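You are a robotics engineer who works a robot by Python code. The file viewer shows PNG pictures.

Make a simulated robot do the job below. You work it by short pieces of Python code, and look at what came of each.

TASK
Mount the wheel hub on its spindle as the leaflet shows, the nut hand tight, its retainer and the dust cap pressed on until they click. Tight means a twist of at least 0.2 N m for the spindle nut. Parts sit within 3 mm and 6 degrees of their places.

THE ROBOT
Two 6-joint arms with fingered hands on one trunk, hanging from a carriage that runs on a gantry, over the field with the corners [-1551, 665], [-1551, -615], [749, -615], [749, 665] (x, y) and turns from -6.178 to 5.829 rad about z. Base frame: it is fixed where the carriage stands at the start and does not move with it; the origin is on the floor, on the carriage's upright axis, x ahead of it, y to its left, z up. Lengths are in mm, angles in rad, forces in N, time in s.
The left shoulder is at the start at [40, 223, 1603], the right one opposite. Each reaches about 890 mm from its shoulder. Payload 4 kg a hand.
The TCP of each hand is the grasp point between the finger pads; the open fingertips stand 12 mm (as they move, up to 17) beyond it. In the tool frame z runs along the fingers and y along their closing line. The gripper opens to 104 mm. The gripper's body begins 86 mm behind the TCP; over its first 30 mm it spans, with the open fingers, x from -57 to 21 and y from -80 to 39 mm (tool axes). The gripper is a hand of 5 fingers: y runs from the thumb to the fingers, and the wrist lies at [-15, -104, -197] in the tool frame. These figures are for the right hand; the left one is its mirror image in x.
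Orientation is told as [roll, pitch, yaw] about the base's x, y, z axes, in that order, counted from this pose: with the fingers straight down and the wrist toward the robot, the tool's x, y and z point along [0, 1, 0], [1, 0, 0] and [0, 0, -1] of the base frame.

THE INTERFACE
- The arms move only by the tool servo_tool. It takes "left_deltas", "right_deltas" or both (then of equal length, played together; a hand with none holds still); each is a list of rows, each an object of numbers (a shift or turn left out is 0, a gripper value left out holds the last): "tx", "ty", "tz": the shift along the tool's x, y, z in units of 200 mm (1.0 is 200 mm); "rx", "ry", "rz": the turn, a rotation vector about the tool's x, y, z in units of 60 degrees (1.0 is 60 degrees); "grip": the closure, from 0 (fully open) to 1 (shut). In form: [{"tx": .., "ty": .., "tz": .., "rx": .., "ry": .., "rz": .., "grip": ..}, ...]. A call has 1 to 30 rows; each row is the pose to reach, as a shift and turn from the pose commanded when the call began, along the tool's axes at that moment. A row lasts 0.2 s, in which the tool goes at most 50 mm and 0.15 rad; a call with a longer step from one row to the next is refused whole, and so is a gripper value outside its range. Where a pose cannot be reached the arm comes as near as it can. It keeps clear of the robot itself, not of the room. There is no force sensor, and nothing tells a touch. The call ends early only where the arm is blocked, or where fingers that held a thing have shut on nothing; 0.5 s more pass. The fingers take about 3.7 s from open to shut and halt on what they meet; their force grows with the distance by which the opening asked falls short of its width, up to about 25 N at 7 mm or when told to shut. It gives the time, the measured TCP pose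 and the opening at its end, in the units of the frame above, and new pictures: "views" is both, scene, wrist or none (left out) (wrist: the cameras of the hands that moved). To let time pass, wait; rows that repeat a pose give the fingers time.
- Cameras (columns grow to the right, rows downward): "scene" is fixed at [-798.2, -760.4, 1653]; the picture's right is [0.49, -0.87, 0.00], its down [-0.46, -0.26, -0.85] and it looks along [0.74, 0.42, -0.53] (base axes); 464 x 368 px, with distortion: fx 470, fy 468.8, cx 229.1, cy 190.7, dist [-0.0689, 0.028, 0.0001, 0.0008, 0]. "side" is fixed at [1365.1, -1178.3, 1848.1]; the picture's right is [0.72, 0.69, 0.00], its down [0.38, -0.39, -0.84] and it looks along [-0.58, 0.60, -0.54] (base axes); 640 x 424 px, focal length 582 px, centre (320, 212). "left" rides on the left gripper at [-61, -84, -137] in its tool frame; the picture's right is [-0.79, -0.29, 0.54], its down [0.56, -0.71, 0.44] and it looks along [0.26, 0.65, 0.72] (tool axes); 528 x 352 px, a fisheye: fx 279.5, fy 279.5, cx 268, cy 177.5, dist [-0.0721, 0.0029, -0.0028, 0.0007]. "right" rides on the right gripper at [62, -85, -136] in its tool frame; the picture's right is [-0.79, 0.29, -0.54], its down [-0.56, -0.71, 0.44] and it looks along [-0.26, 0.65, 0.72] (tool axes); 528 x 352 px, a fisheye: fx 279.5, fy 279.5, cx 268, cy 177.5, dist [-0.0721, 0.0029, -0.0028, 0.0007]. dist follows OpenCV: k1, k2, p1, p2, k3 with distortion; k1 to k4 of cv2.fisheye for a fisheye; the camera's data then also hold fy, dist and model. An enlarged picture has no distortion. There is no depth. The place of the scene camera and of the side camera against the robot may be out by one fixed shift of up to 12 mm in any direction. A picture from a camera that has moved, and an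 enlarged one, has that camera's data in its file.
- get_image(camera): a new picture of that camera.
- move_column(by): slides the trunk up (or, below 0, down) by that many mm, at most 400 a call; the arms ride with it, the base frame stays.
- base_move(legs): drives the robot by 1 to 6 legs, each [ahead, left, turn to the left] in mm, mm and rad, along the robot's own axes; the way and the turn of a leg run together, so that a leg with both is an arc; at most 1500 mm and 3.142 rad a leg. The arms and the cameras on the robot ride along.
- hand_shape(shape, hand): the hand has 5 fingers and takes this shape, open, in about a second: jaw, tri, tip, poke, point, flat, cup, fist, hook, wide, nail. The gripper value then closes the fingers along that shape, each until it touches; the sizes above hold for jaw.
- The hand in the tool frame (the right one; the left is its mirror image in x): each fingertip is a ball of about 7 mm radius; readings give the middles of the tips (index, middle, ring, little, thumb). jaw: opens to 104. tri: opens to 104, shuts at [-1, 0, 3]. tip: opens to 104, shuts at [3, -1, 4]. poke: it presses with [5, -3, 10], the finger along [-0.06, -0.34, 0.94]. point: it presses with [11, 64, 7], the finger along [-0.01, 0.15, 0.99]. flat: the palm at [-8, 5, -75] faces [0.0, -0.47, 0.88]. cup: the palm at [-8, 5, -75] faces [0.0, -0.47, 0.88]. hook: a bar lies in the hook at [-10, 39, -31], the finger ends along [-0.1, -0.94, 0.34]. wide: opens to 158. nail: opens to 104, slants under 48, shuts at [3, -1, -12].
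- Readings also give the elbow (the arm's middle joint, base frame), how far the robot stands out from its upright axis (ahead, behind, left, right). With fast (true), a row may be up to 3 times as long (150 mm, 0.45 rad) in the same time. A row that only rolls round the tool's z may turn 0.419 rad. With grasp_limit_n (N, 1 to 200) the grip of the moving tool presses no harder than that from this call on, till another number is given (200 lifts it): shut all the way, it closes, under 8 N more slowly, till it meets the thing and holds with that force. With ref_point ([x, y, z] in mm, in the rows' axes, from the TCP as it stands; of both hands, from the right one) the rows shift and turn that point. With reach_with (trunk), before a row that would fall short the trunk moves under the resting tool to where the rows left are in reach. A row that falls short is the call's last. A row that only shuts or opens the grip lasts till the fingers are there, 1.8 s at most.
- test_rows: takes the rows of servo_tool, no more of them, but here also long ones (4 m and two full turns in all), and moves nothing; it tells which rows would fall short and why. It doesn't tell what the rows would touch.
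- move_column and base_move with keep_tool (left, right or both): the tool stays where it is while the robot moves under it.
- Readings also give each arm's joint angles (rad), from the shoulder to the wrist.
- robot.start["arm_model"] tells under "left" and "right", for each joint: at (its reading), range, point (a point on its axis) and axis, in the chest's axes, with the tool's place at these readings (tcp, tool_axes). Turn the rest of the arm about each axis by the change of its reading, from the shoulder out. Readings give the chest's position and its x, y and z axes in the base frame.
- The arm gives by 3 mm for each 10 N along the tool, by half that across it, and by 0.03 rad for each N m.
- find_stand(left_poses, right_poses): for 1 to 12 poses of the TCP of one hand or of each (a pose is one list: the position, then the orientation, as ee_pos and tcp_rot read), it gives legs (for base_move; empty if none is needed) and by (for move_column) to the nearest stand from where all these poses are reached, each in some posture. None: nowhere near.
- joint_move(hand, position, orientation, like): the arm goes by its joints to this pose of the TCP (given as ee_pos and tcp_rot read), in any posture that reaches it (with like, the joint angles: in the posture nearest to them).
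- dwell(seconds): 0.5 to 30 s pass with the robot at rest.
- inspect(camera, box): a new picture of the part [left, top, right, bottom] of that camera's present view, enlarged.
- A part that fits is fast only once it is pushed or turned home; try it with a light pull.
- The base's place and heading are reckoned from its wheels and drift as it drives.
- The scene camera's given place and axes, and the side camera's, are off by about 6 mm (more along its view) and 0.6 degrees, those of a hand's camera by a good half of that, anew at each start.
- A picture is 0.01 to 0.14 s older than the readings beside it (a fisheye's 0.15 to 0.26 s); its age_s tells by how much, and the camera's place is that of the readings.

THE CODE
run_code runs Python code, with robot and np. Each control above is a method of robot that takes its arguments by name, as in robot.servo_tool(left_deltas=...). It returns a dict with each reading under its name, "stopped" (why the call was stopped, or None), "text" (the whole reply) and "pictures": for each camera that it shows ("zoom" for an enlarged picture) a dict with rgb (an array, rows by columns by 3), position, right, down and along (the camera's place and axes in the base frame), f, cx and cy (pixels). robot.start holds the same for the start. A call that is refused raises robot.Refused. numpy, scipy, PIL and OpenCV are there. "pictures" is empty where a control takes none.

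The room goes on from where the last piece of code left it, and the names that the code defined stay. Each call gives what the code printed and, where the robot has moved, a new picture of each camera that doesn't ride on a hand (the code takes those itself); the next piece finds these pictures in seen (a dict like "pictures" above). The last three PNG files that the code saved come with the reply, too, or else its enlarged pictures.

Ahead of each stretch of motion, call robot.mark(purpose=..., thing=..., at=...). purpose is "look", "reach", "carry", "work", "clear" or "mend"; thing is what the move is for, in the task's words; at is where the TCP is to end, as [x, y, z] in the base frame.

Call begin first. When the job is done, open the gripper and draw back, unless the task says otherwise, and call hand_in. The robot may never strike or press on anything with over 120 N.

Request:
begin()

```text
The code runs in /workdir/runs/start0.
time_s: 0.0
left_ee_pos: [620.1, 65.8, 980.3]
left_tcp_rot: [0.002, 0.001, 0.003]
left_width: 103.7
left_shape: jaw
left_fingertips: [[-11.0, 57.8, 3.3], [10.1, 58.6, 4.2], [30.9, 58.5, -0.3], [55.6, 55.6, -17.9], [0.5, -59.3, 2.1]]
left_joint angles: [0.607, -0.133, 0.0, 0.538, 2.861, 0.515, -2.901]
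left_elbow: [258.7, 179.0, 1340.1]
right_ee_pos: [478.8, -366.1, 1160.2]
right_tcp_rot: [0.0, -0.002, 0.001]
right_width: 103.8
right_shape: jaw
right_fingertips: [[11.0, 58.0, 3.2], [-10.7, 58.7, 3.6], [-30.5, 59.0, 0.0], [-55.3, 55.0, -17.8], [-0.2, -59.1, 2.7]]
right_joint angles: [-0.014, 0.374, 0.0, 1.929, 0.309, -1.248, 0.134]
right_elbow: [66.1, -348.4, 1281.8]
trunk travel left (down, up): [-776.0, 24.0]
robot x, y, heading: [3.9, 2.0, 0.0]
stands out: [696.0, 94.0, 285.0, 429.0]
chest position: [-0.4, -1.3, 1602.6]
chest axes: [[1.0, 0.0, 0.0], [0.0, 1.0, 0.0], [0.0, 0.0, 1.0]]
at 0 s; pictures: scene, side
```

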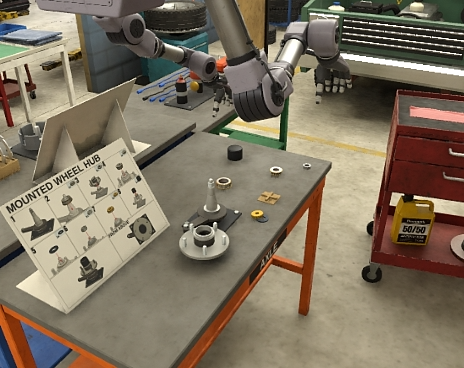

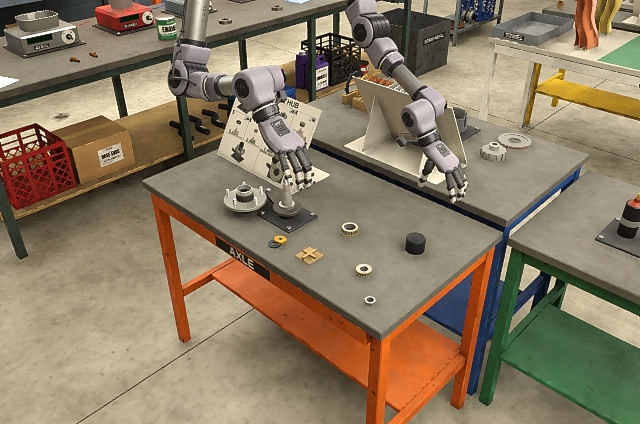

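```python
from PIL import Image
import cv2, json
def save(p,name,scale=1):
    im=Image.fromarray(p['rgb'] if isinstance(p,dict) else p)
    if scale!=1: im=im.resize((int(im.width*scale),int(im.height*scale)),Image.LANCZOS)
    im.save(name)
r=robot.inspect(camera='scene',box=[0,135,180,315]); z1=r['pictures']['zoom']; print(r['text']); print({k:v for k,v in z1.items() if k!='rgb'}, z1['rgb'].shape)
save(z1,'a.png')
r=robot.inspect(camera='scene',box=[165,130,335,275]); z2=r['pictures']['zoom']; save(z2,'b.png')
r=robot.inspect(camera='side',box=[210,165,440,320]); z3=r['pictures']['zoom']; save(z3,'c.png')
print(robot.start.keys()); print(robot.start['arm_model'])
```

```text
2.03 times; it has an f, cx and cy of its own
{'position': array([-798.2, -760.4, 1653. ]), 'right': array([ 0.4936, -0.8697,  0.    ]), 'down': array([-0.4605, -0.2613, -0.8483]), 'along': array([ 0.7378,  0.4187, -0.5295]), 'f': 955.1, 'cx': 496.2, 'cy': 115.3, 'age_s': 0.096} (374, 464, 3)
dict_keys(['stopped', 'text', 'time_s', 'left_ee_pos', 'left_tcp_rot', 'left_width', 'left_shape', 'left_fingertips', 'left_joint angles', 'left_elbow', 'right_ee_pos', 'right_tcp_rot', 'right_width', 'right_shape', 'right_fingertips', 'right_joint angles', 'right_elbow', 'trunk travel left (down, up)', 'robot x, y, heading', 'stands out', 'chest position', 'chest axes', 'pictures', 'arm_model'])
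{'left': {'at': [0.6072, -0.13282, 0.0, 0.53774, 2.8599, 0.51522, -2.90039], 'range': [[-1.15192, 2.96706], [-0.40143, 2.56563], [0.0, 0.0], [0.03491, 2.51327], [-2.86234, 2.86234], [-2.00713, 2.00713], [-3.00197, 3.00197]], 'point': [[40.0, 152.4, 0.0], [40.0, 223.0, 0.0], [98.4, 209.3, -84.0], [259.5, 177.4, -262.8], [336.5, 164.2, -330.5], [515.1, 79.5, -425.2], [548.2, 79.8, -469.1]], 'axis': [[0.0, -1.0, 0.0], [0.8212, 0.0, 0.5706], [0.0, 0.0, 0.0], [-0.0755, -0.9912, 0.1087], [-0.9064, 0.1137, 0.4069], [0.1881, 0.971, 0.1477], [-0.6023, -0.0047, 0.7983]], 'slides': [False, False, False, False, False, False, False], 'tcp': [619.7, 65.6, -622.4], 'tool_axes': [[-0.0026, 1.0, 0.0039], [1.0, 0.0026, 0.0006], [0.0006, 0.0039, -1.0]]}, 'right': {'at': [-0.01396, 0.37298, 0.0, 1.92807, 0.30823, -1.24861, 0.13439], 'range': [[-1.15192, 2.96706], [-0.40143, 2.56563], [0.0, 0.0], [0.03491, 2.51327], [-2.86234, 2.86234], [-2.00713, 2.00713], [-3.00197, 3.00197]], 'point': [[40.0, -152.3, 0.0], [40.0, -223.0, 0.0], [38.7, -260.6, -96.1], [65.8, -348.4, -320.8], [169.1, -346.1, -316.5], [373.5, -381.4, -245.7], [406.6, -381.4, -289.7]], 'axis': [[0.0, -1.0, 0.0], [-0.9999, 0.0, 0.0139], [0.0, 0.0, 0.0], [0.0051, -0.9312, 0.3644], [0.9413, 0.1275, 0.3126], [0.1072, -0.9909, 0.0811], [0.6017, -0.0003, -0.7987]], 'slides': [False, False, False, False, False, False, False], 'tcp': [477.9, -366.5, -443.0], 'tool_axes': [[-0.0002, 1.0, -0.0005], [1.0, 0.0002, -0.0001], [-0.0001, -0.0005, -1.0]]}}
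at 0 s; pictures: a.png, b.png, c.png
```

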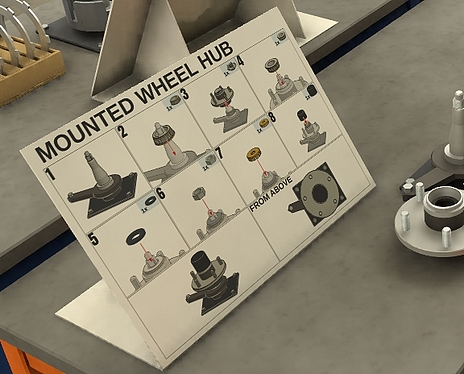

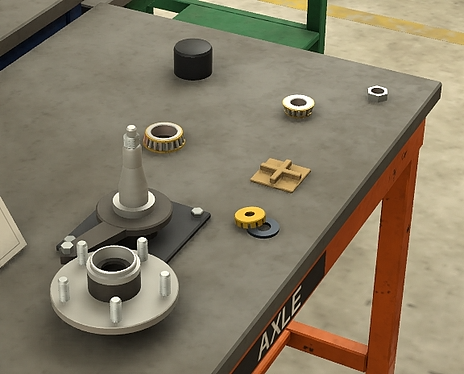

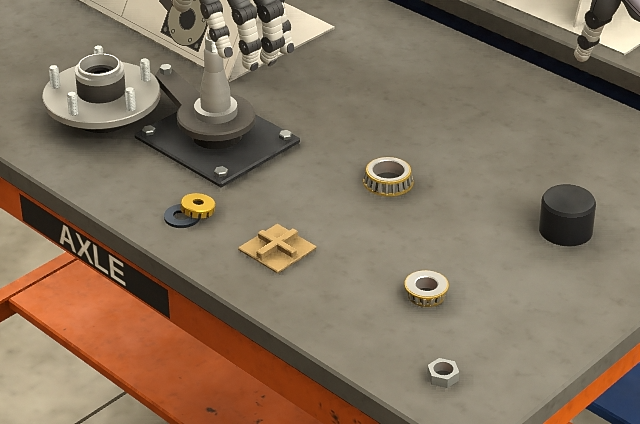

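```python
def zoom(cam,box,name=None,scale=1):
    r=robot.inspect(camera=cam,box=box); p=r['pictures']['zoom']
    if name: save(p,name,scale)
    return p
zoom('scene',[10,180,90,245],'a.png',2)
zoom('scene',[70,152,150,217],'b.png',2)
zoom('scene',[25,220,105,285],'c.png',2)
```

```text
at 0 s; pictures: a.png, b.png, c.png
```

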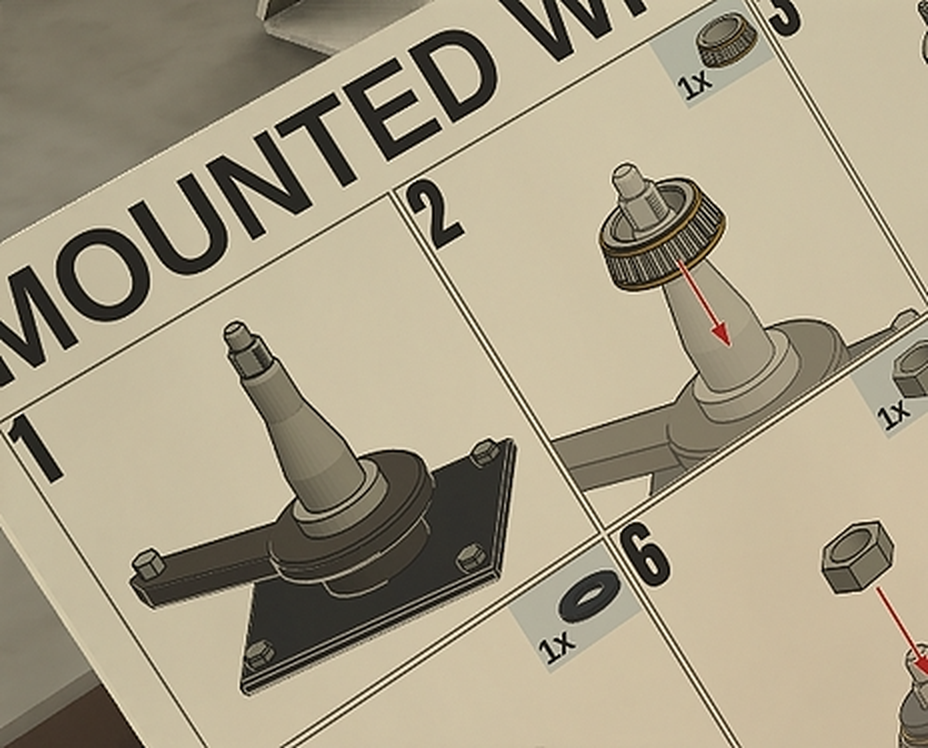

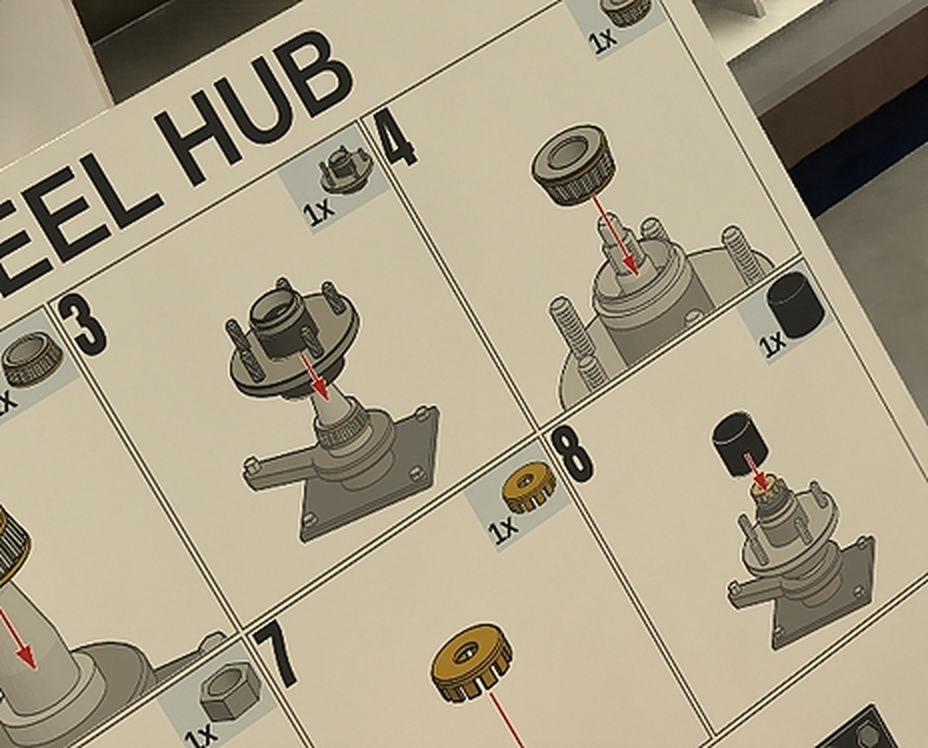

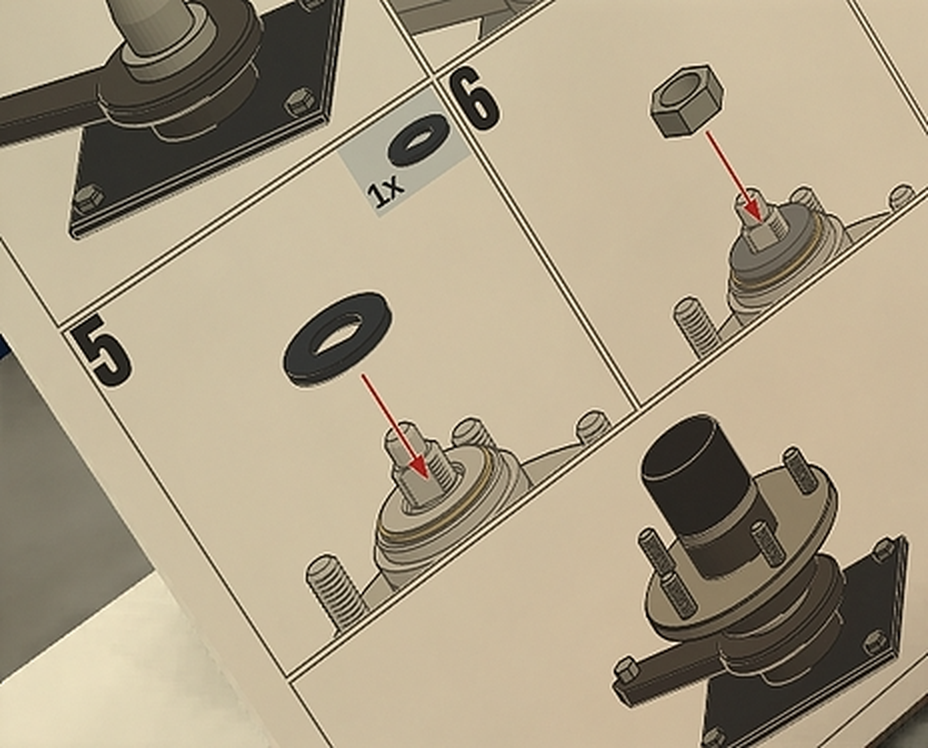

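```python
zoom('scene',[88,180,168,245],'a.png',2)
zoom('scene',[60,240,130,300],'b.png',2)
zoom('scene',[105,200,175,260],'c.png',2)
```

```text
at 0 s; pictures: a.png, b.png, c.png
```

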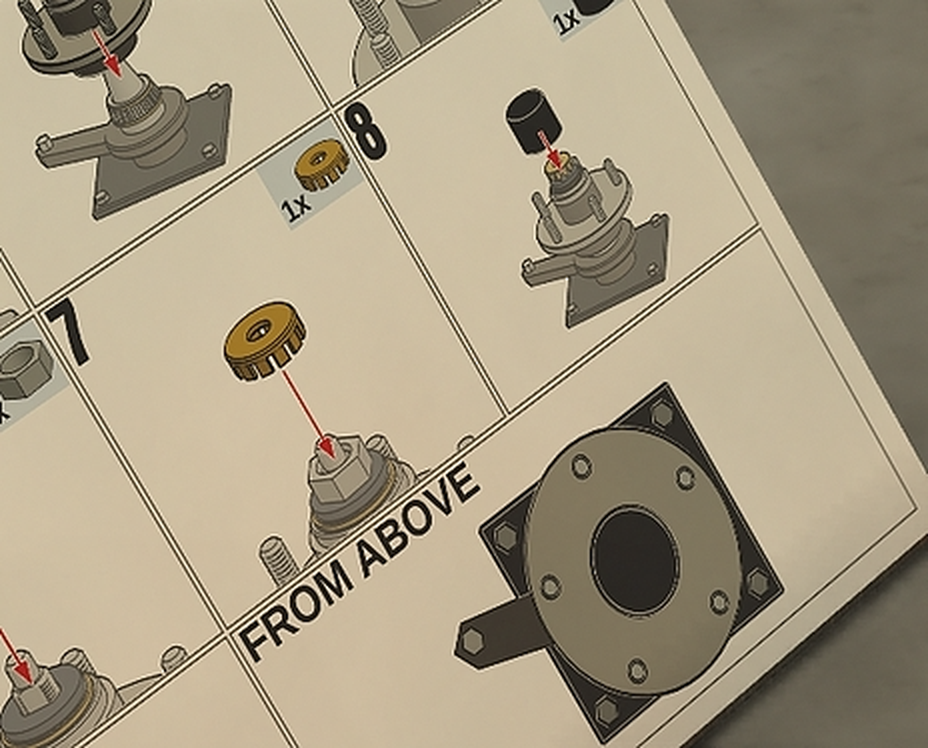

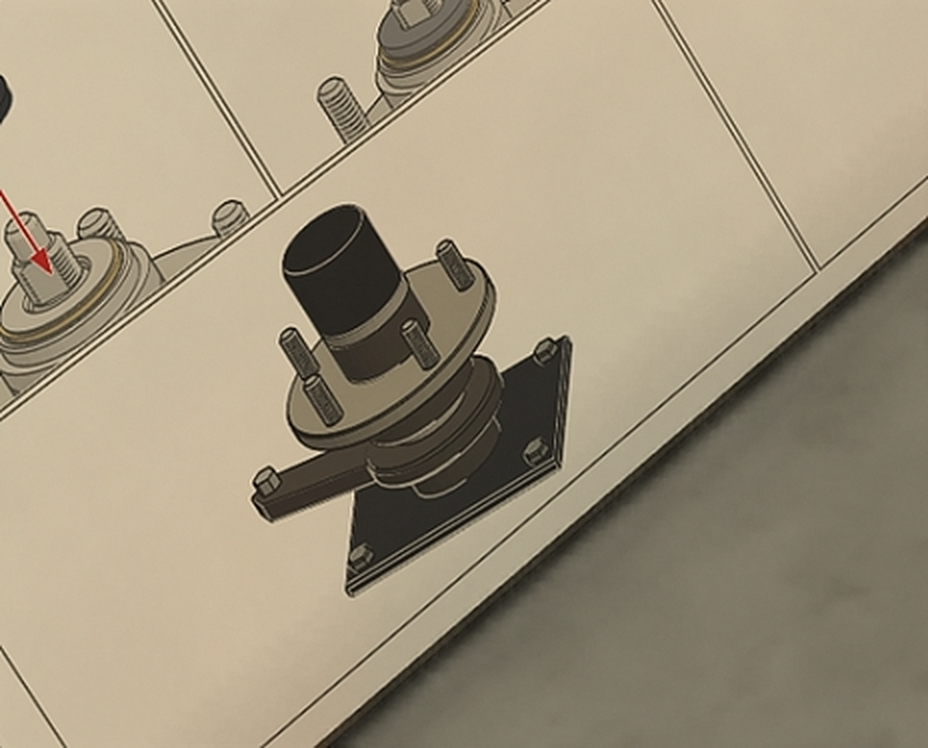

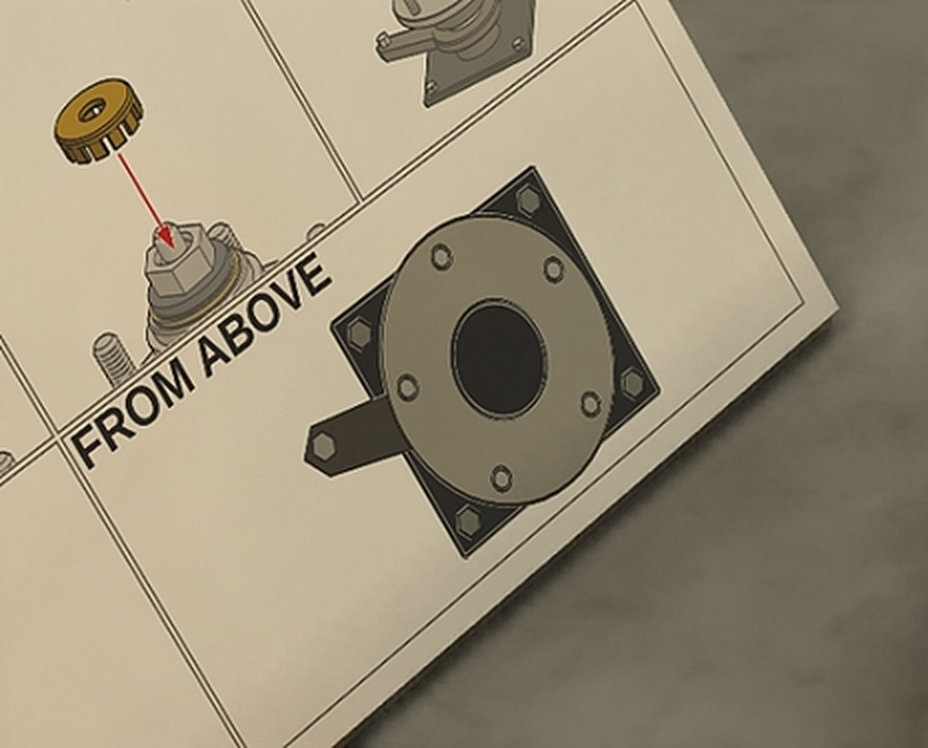

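```python
Z={}
Z['sw']=zoom('scene',[242,200,280,230],'a.png',2)
Z['dw']=zoom('side',[258,228,300,256],'b.png',1.5)
Z['ss']=zoom('scene',[180,170,250,235],'c.png',2)
for k in Z: print(k,Z[k]['f'],Z[k]['cx'],Z[k]['cy'],Z[k]['rgb'].shape)
```

```text
sw 5727.9 -157.2 -110.3 (374, 464, 3)
dw 8820.2 940.9 -242.3 (424, 640, 3)
ss 2690.6 312.7 118.8 (374, 464, 3)
at 0 s; pictures: a.png, b.png, c.png
```

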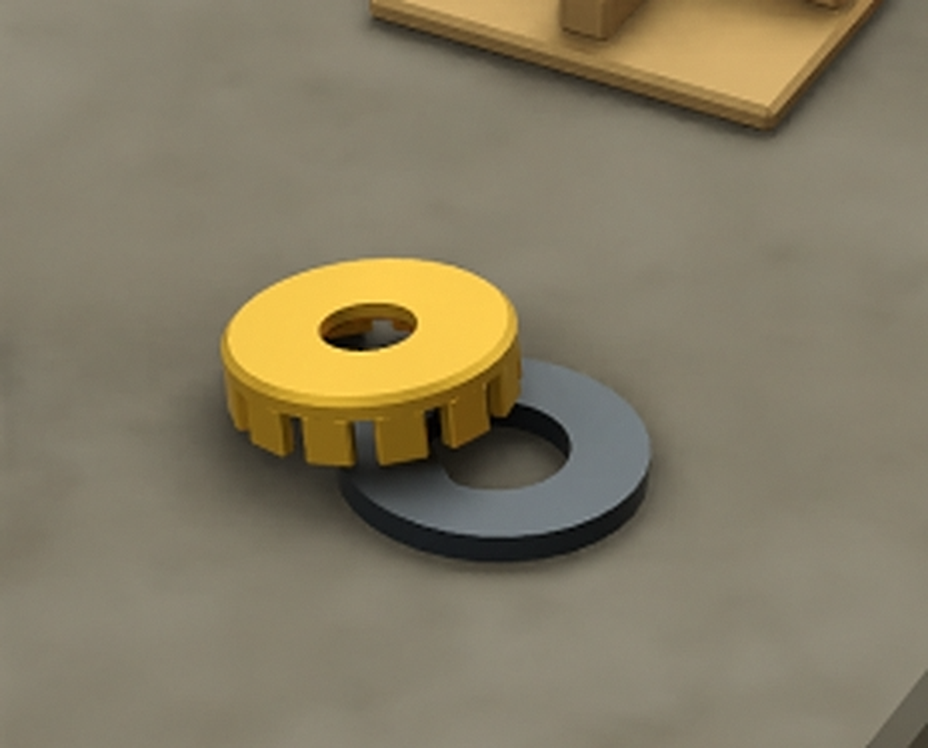

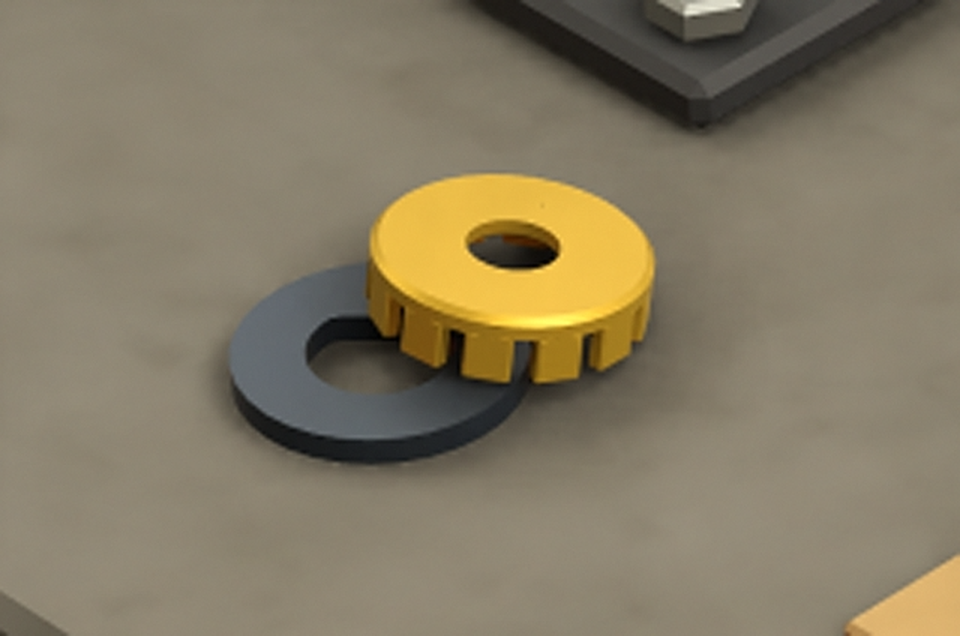

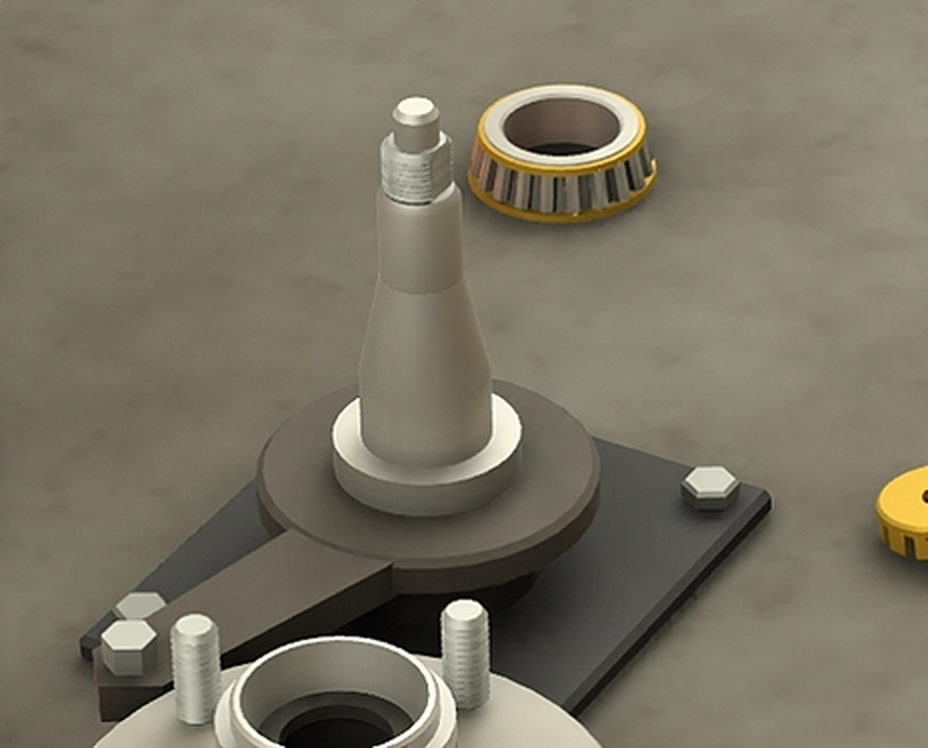

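```python
Z['st']=zoom('scene',[197,174,225,197],'a.png',2)
Z['dt']=zoom('side',[262,170,316,222],'b.png',1.5)
Z['dh']=zoom('side',[218,178,272,218],'c.png',1.5)
for k in Z: print(k,Z[k]['f'],Z[k]['cx'],Z[k]['cy'],Z[k]['rgb'].shape)
```

```text
sw 5727.9 -157.2 -110.3 (374, 464, 3)
dw 8820.2 940.9 -242.3 (424, 640, 3)
ss 2690.6 312.7 118.8 (374, 464, 3)
st 7144.0 507.1 266.1 (374, 464, 3)
dt 4749.3 572.8 342.5 (424, 640, 3)
dh 6174.1 1115.0 360.4 (424, 640, 3)
at 0 s; pictures: a.png, b.png, c.png
```

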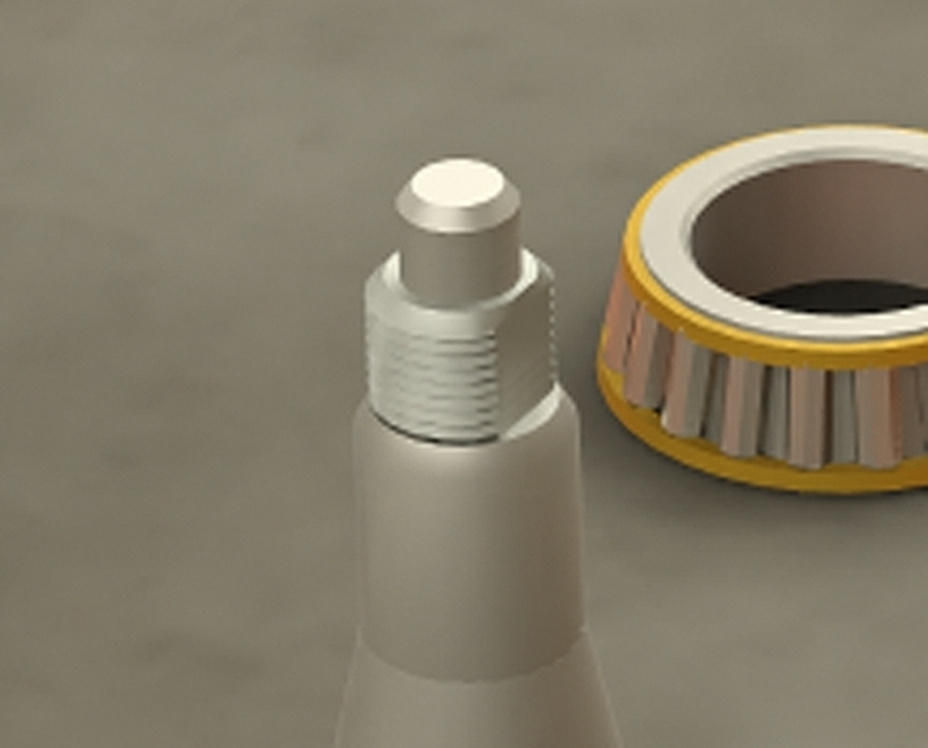

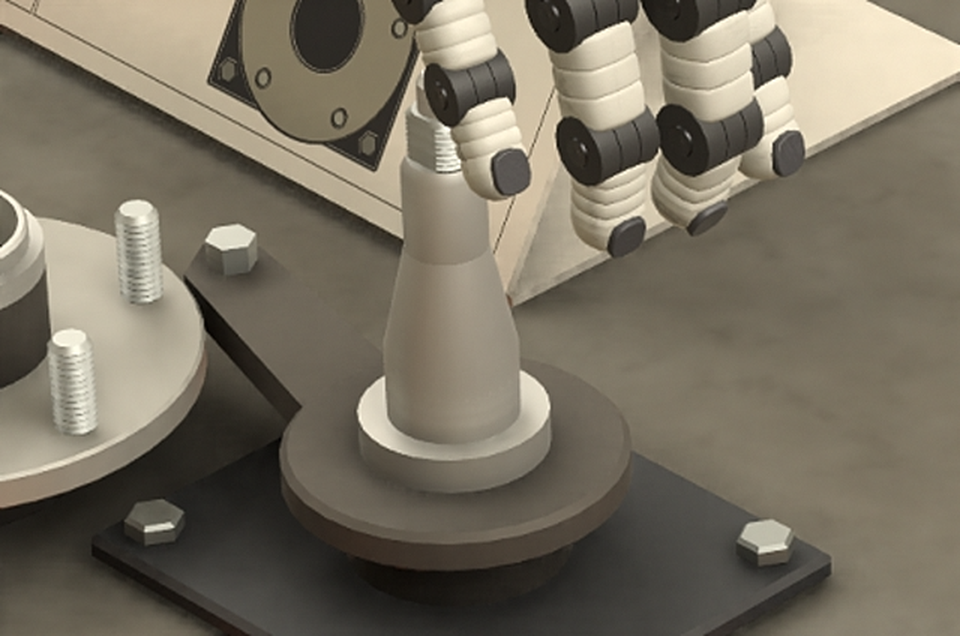

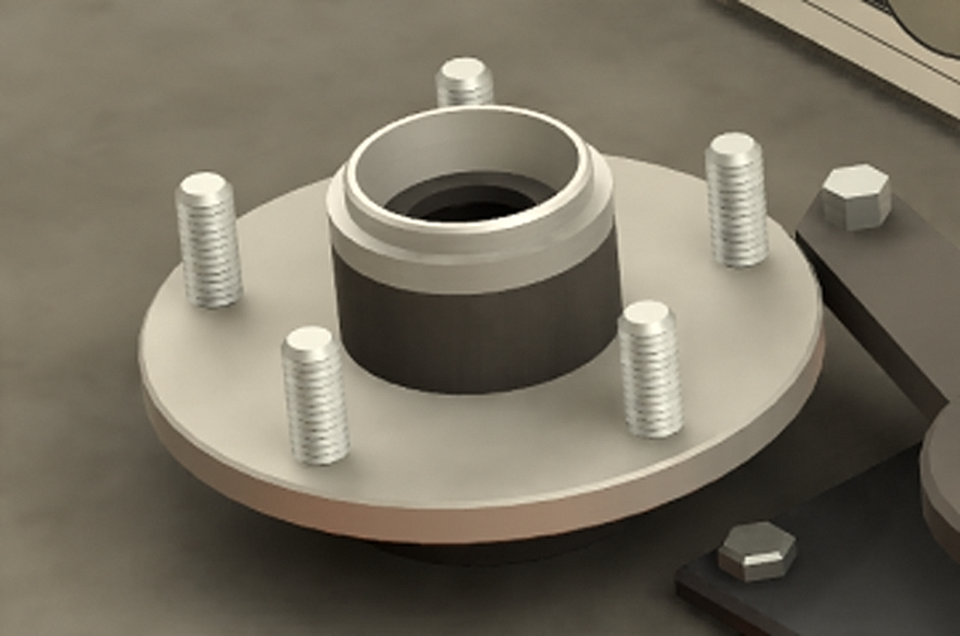

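```python
Z['sh']=zoom('scene',[174,217,234,265],'a.png',2)
Z['sib']=zoom('scene',[210,171,238,194],'b.png',2)
Z['sob']=zoom('scene',[262,160,290,183],'c.png',2)
```

```text
at 0 s; pictures: a.png, b.png, c.png
```

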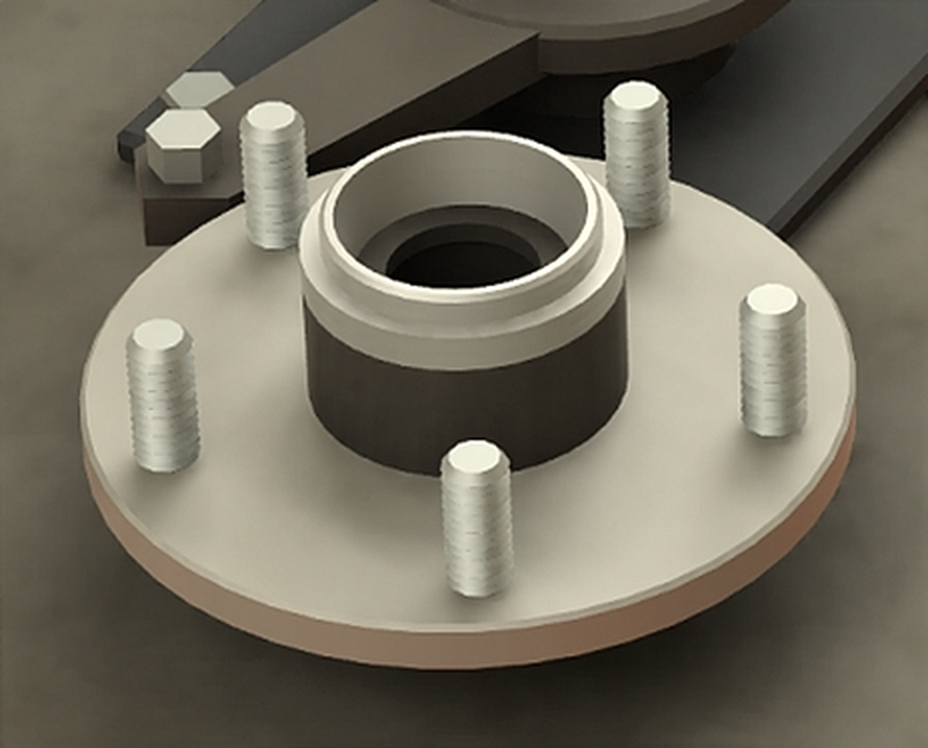

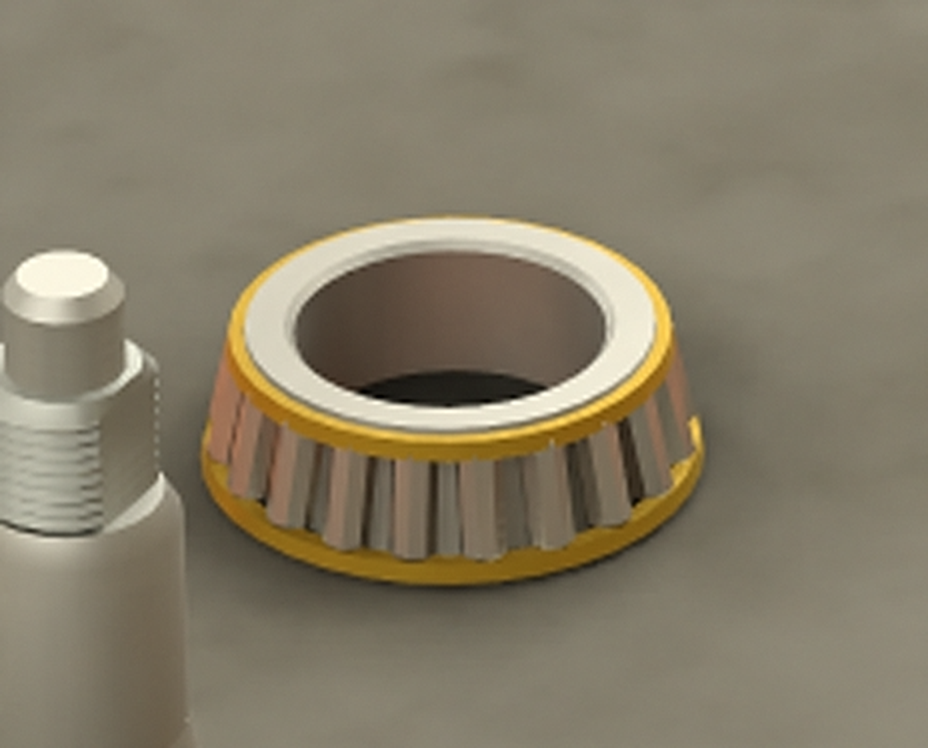

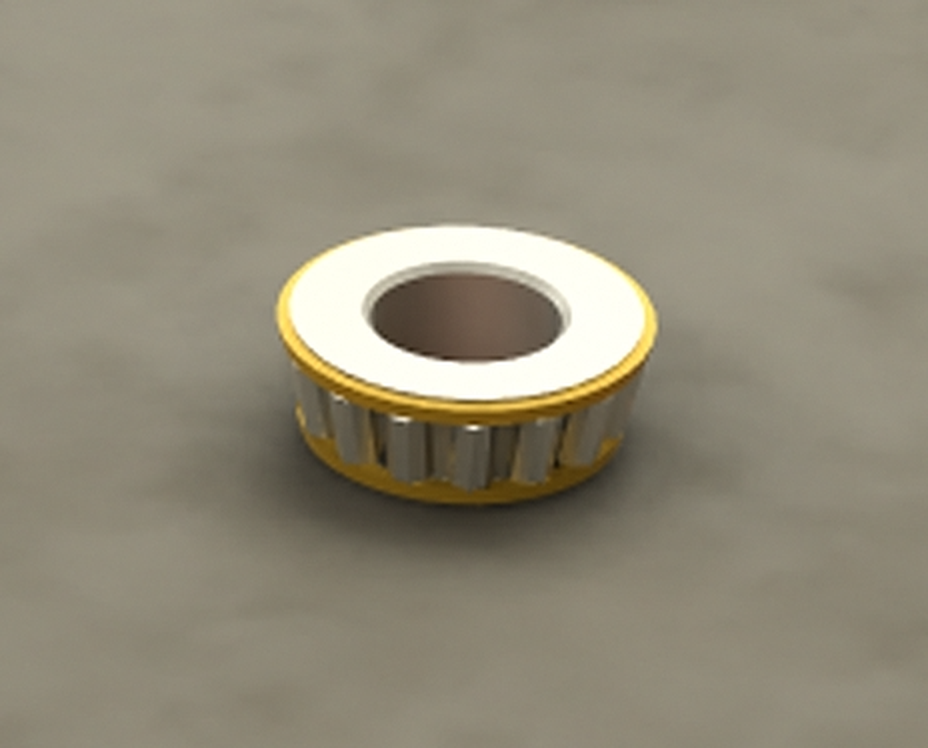

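```python
Z['dib']=zoom('side',[332,217,368,241],'a.png',1.5)
Z['dob']=zoom('side',[346,258,382,282],'b.png',1.5)
Z['dn']=zoom('side',[352,288,388,312],'c.png',1.5)
```

```text
at 0 s; pictures: a.png, b.png, c.png
```

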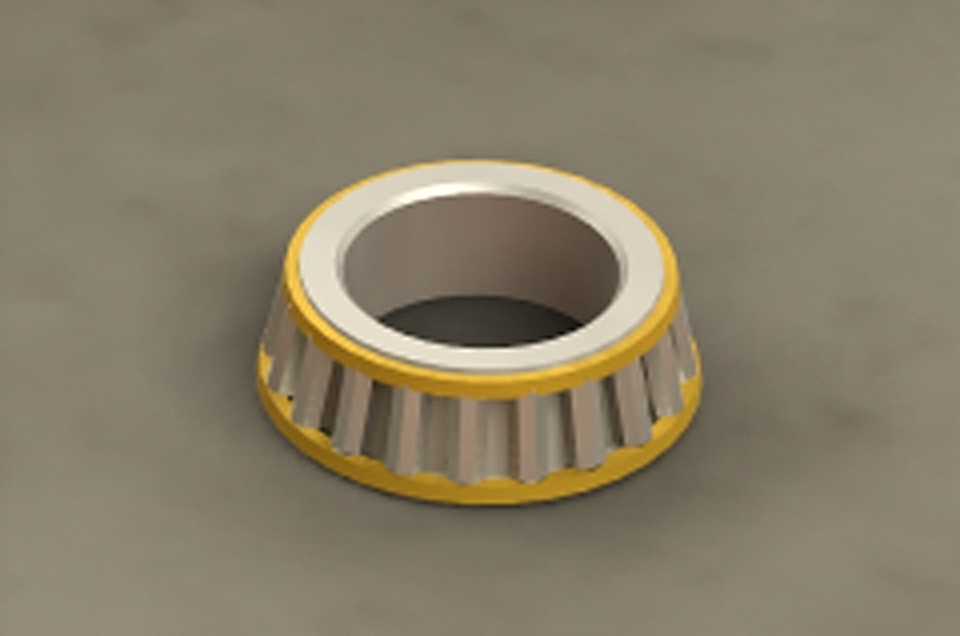

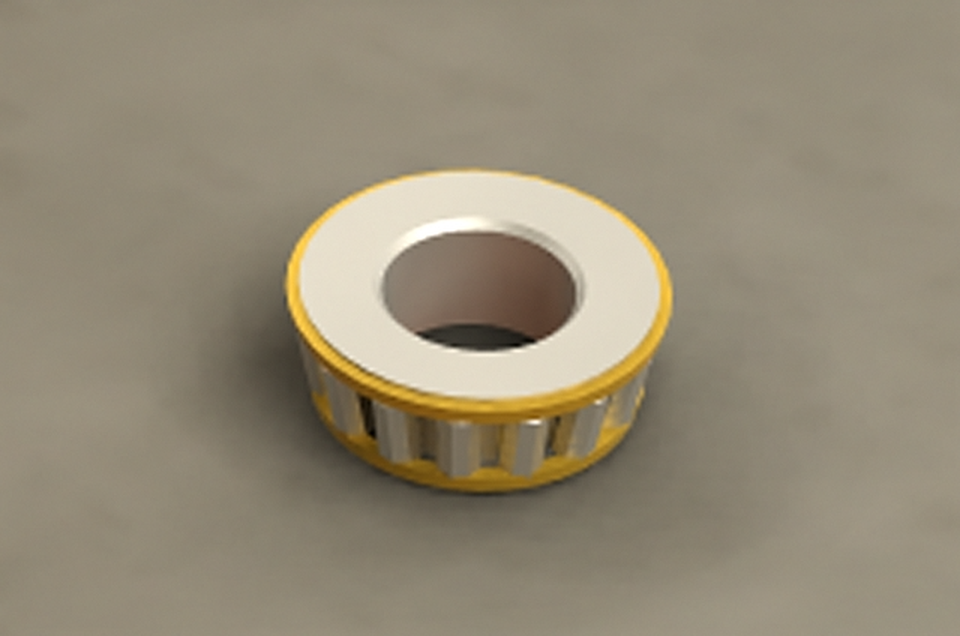

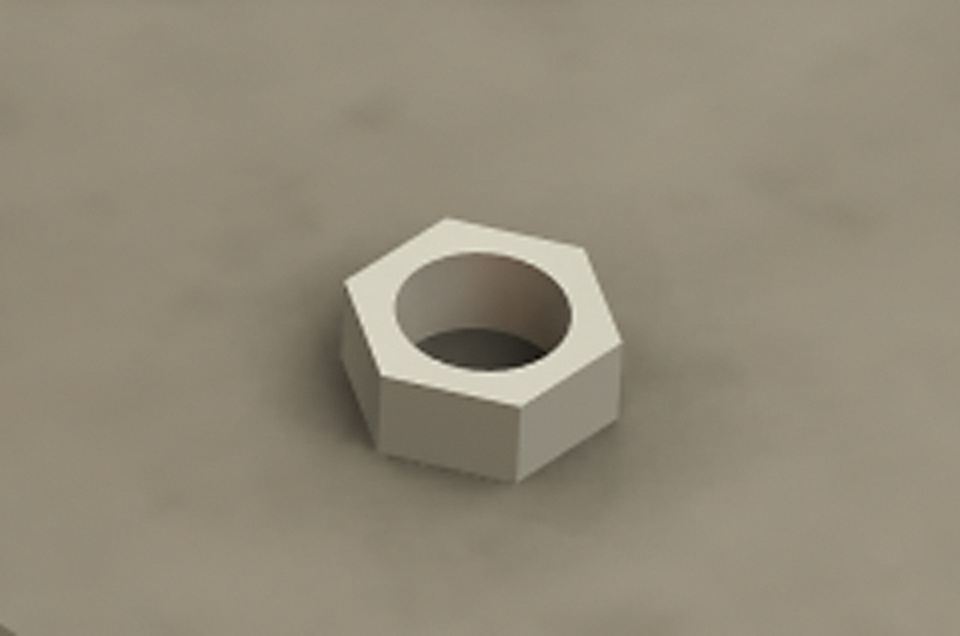

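```python
Z['sn']=zoom('scene',[293,154,321,177],'a.png',2)
Z['sc']=zoom('scene',[220,141,250,165],'b.png',2)
Z['dc']=zoom('side',[393,228,437,258],'c.png',1.5)
```

```text
at 0 s; pictures: a.png, b.png, c.png
```

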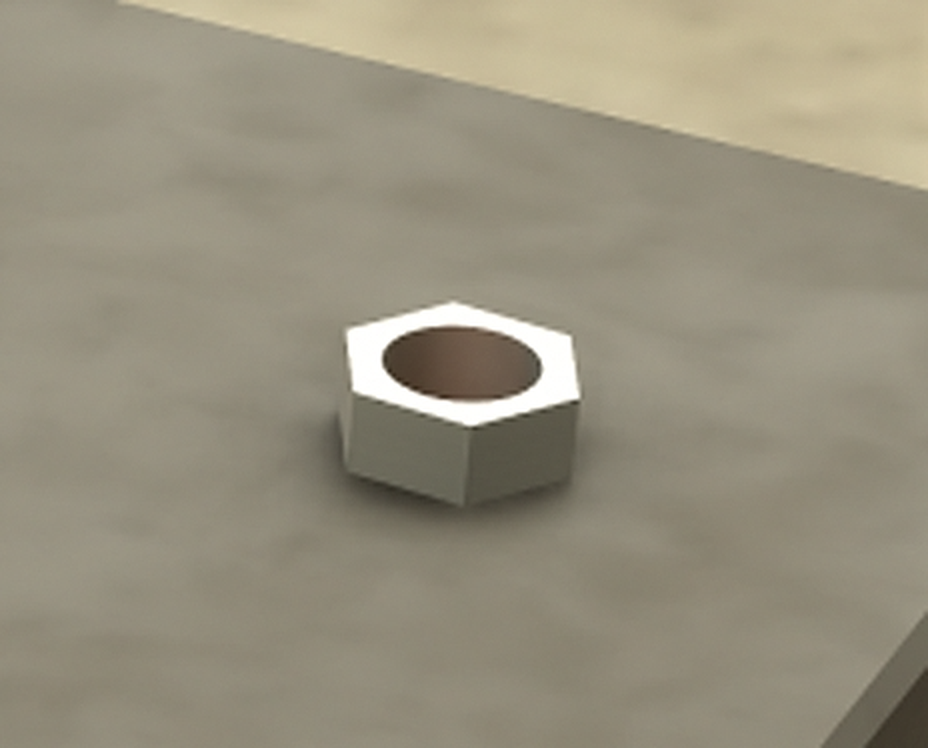

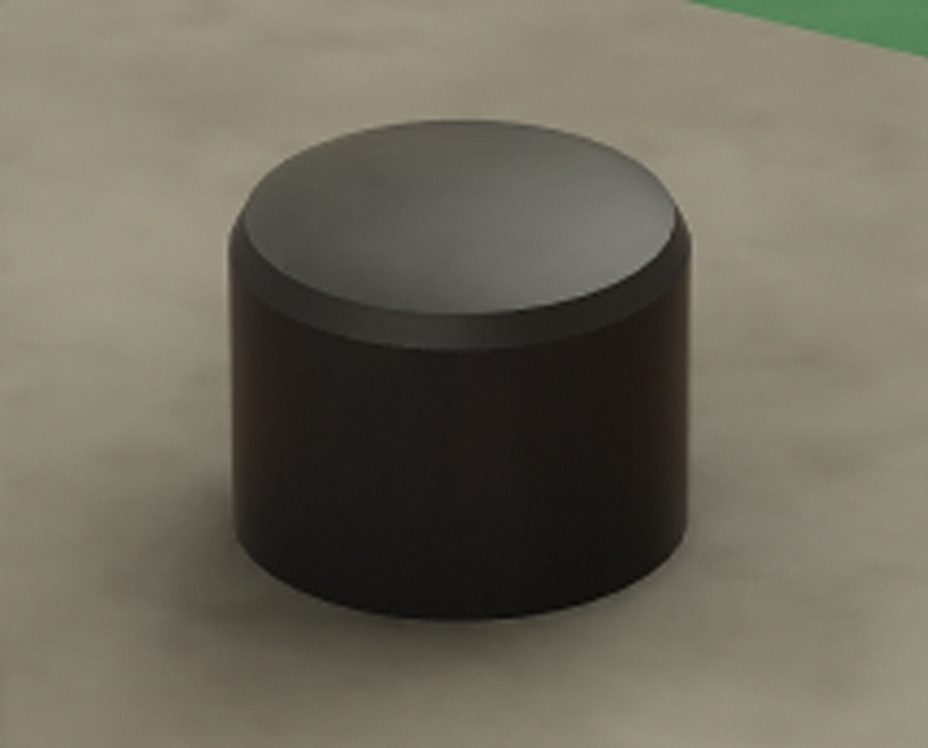

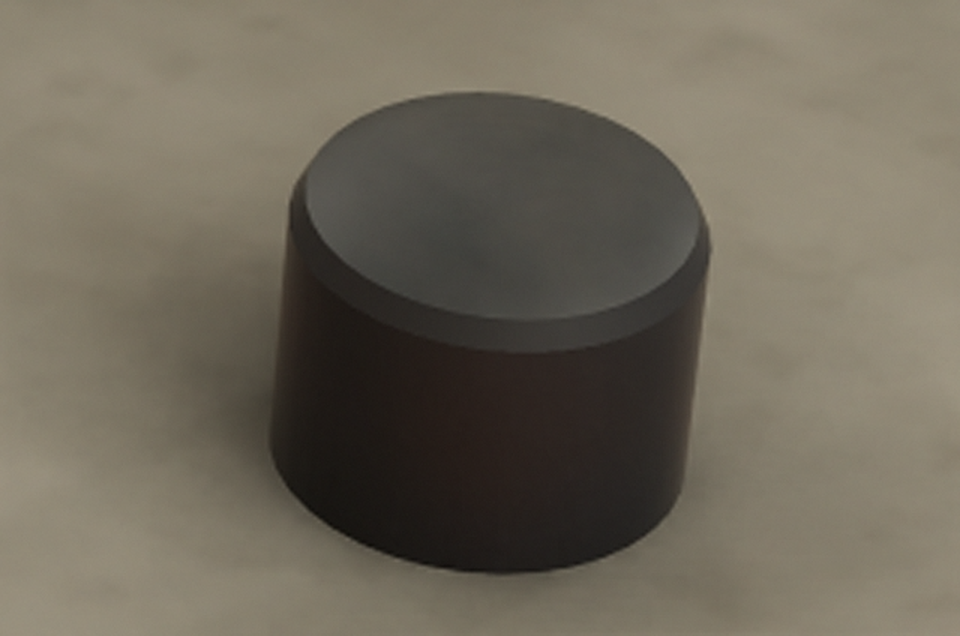

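```python
from scipy.spatial.transform import Rotation as Rot
from scipy.optimize import least_squares
np.set_printoptions(precision=2,suppress=True,linewidth=160)
def ray0(p,u,v,s=1):
    d=p['along']+p['right']*(u/s-p['cx'])/p['f']+p['down']*(v/s-p['cy'])/p['f']
    return np.array(p['position'],float),d/np.linalg.norm(d)
def tri(rays):
    A=np.zeros((3,3));b=np.zeros(3)
    for o,d in rays:
        M=np.eye(3)-np.outer(d,d);A+=M;b+=M@o
    x=np.linalg.solve(A,b)
    return x,[float(np.linalg.norm(np.cross(x-o,d))) for o,d in rays]
pairs={'ret':('sw',369,327,'dw',513,244),'wash':('sw',497,446,'dw',378,350),'ib':('sib',451,323,'dib',481,263),'ob':('sob',468,312,'dob',480,283),'nut':('sn',463,363,'dn',483,311),'cap':('sc',460,216,'dc',503,205),'hub':('sh',461,211,'dh',469,165),
'stA':('sh',636,95,'dh',647,312),'stB':('sh',271,115,'dh',734,144),'stC':('sh',159,334,'dh',463,69),'stD':('sh',476,456,'dh',204,184),'stE':('sh',773,298,'dh',310,338),'armbolt':('sh',184,129,'dh',857,181)}
for k,(a,u,v,b,u2,v2) in pairs.items():
    print(k,*tri([ray0(Z[a],u,v,2),ray0(Z[b],u2,v2,1.5)]))
L=robot.get_image(camera='left')['pictures']['left'];Rr=robot.get_image(camera='right')['pictures']['right']
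print({k:v for k,v in L.items() if k!='rgb'})
save(L,'a.png',2);save(Rr,'b.png',2)
```

```text
ret [ 286.9  -239.58  827.62] [6.690712679915387, 6.690712679915438]
wash [ 282.47 -260.17  818.95] [6.633771568402601, 6.6337715684028025]
ib [400.48 -53.2  832.16] [7.920415383311624, 7.920415383311283]
ob [ 563.15 -177.25  830.36] [6.531265037659891, 6.5312650376598365]
nut [ 655.23 -259.85  825.61] [5.580981344328737, 5.580981344328615]
cap [599.76  12.52 855.45] [7.801641444428451, 7.801641444428263]
hub [  61.97 -187.72  888.28] [7.395738065014869, 7.395738065015038]
stA [ 118.61 -189.62  878.34] [7.241901414943029, 7.2419014149428955]
stB [  81.28 -134.21  878.11] [7.708881994458296, 7.708881994458302]
stC [  17.19 -153.14  878.22] [7.669610150918921, 7.669610150918994]
stD [  15.14 -219.85  878.44] [7.301332131731211, 7.301332131731325]
stE [  77.69 -242.43  878.61] [6.876390610656497, 6.876390610656393]
armbolt [  89.05 -108.63  861.19] [8.097855483352731, 8.09785548335286]
{'position': array([ 535.7,    1.7, 1116.8]), 'right': array([-0.29, -0.79, -0.55]), 'down': array([-0.71,  0.56, -0.43]), 'along': array([ 0.65,  0.26, -0.72]), 'f': 279.5, 'cx': 268.0, 'cy': 177.5, 'fy': 279.5, 'dist': array([-0.07,  0.  , -0.  ,  0.  ]), 'model': 'fisheye', 'age_s': 0.226}
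at 0 s; pictures: a.png, b.png
```

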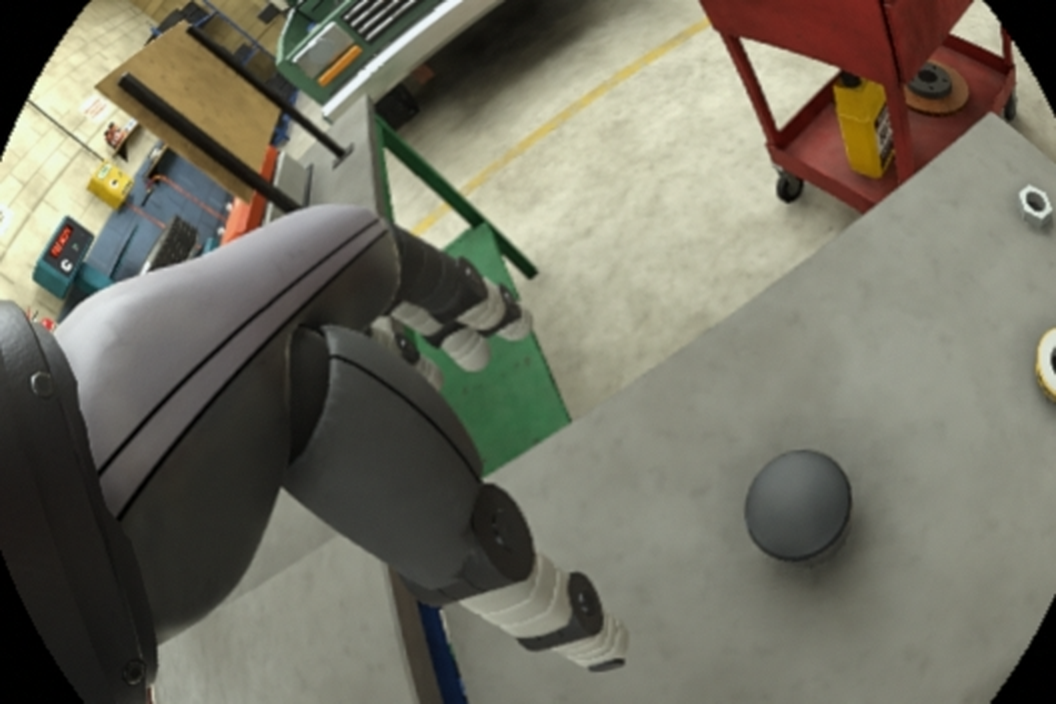

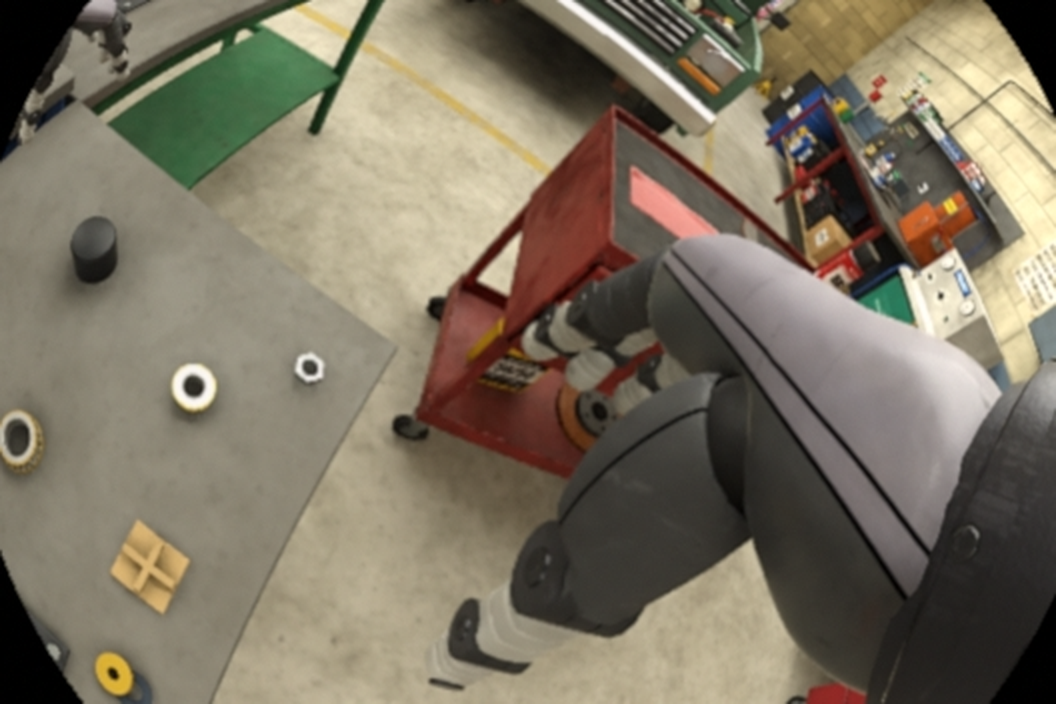

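```python
np.set_printoptions(precision=4,suppress=True,linewidth=160)
Z['r0a']=zoom('right',[70,155,180,225],'a.png',2)
Z['r0b']=zoom('right',[0,90,110,250],'b.png',2)
Z['r0c']=zoom('right',[10,250,130,352],'c.png',2)
for k in ['r0a','r0b','r0c']: print({kk:v for kk,v in Z[k].items() if kk!='rgb'})
print({k:v for k,v in Rr.items() if k!='rgb'})
print(robot.get_image(camera='right').keys())
```

```text
{'position': array([ 393.9, -304.8, 1297.6]), 'right': array([ 0.2899, -0.7881,  0.543 ]), 'down': array([-0.7057, -0.5593, -0.4349]), 'along': array([ 0.6465, -0.2571, -0.7183]), 'f': 887.0, 'cx': 819.4, 'cy': 211.6, 'age_s': 0.251}
{'position': array([ 393.9, -304.8, 1297.6]), 'right': array([ 0.2899, -0.7881,  0.543 ]), 'down': array([-0.7057, -0.5593, -0.4349]), 'along': array([ 0.6465, -0.2571, -0.7183]), 'f': 426.7, 'cx': 807.0, 'cy': 290.2, 'age_s': 0.251}
{'position': array([ 393.9, -304.8, 1297.6]), 'right': array([ 0.2899, -0.7881,  0.543 ]), 'down': array([-0.7057, -0.5593, -0.4349]), 'along': array([ 0.6465, -0.2571, -0.7183]), 'f': 286.0, 'cx': 613.2, 'cy': -85.6, 'age_s': 0.251}
{'position': array([ 393.9, -304.8, 1297.6]), 'right': array([ 0.2899, -0.7881,  0.543 ]), 'down': array([-0.7057, -0.5593, -0.4349]), 'along': array([ 0.6465, -0.2571, -0.7183]), 'f': 279.5, 'cx': 268.0, 'cy': 177.5, 'fy': 279.5, 'dist': array([-0.0721,  0.0029, -0.0028,  0.0007]), 'model': 'fisheye', 'age_s': 0.251}
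dict_keys(['stopped', 'text', 'taken', 'pictures'])
at 0 s; pictures: a.png, b.png, c.png
```

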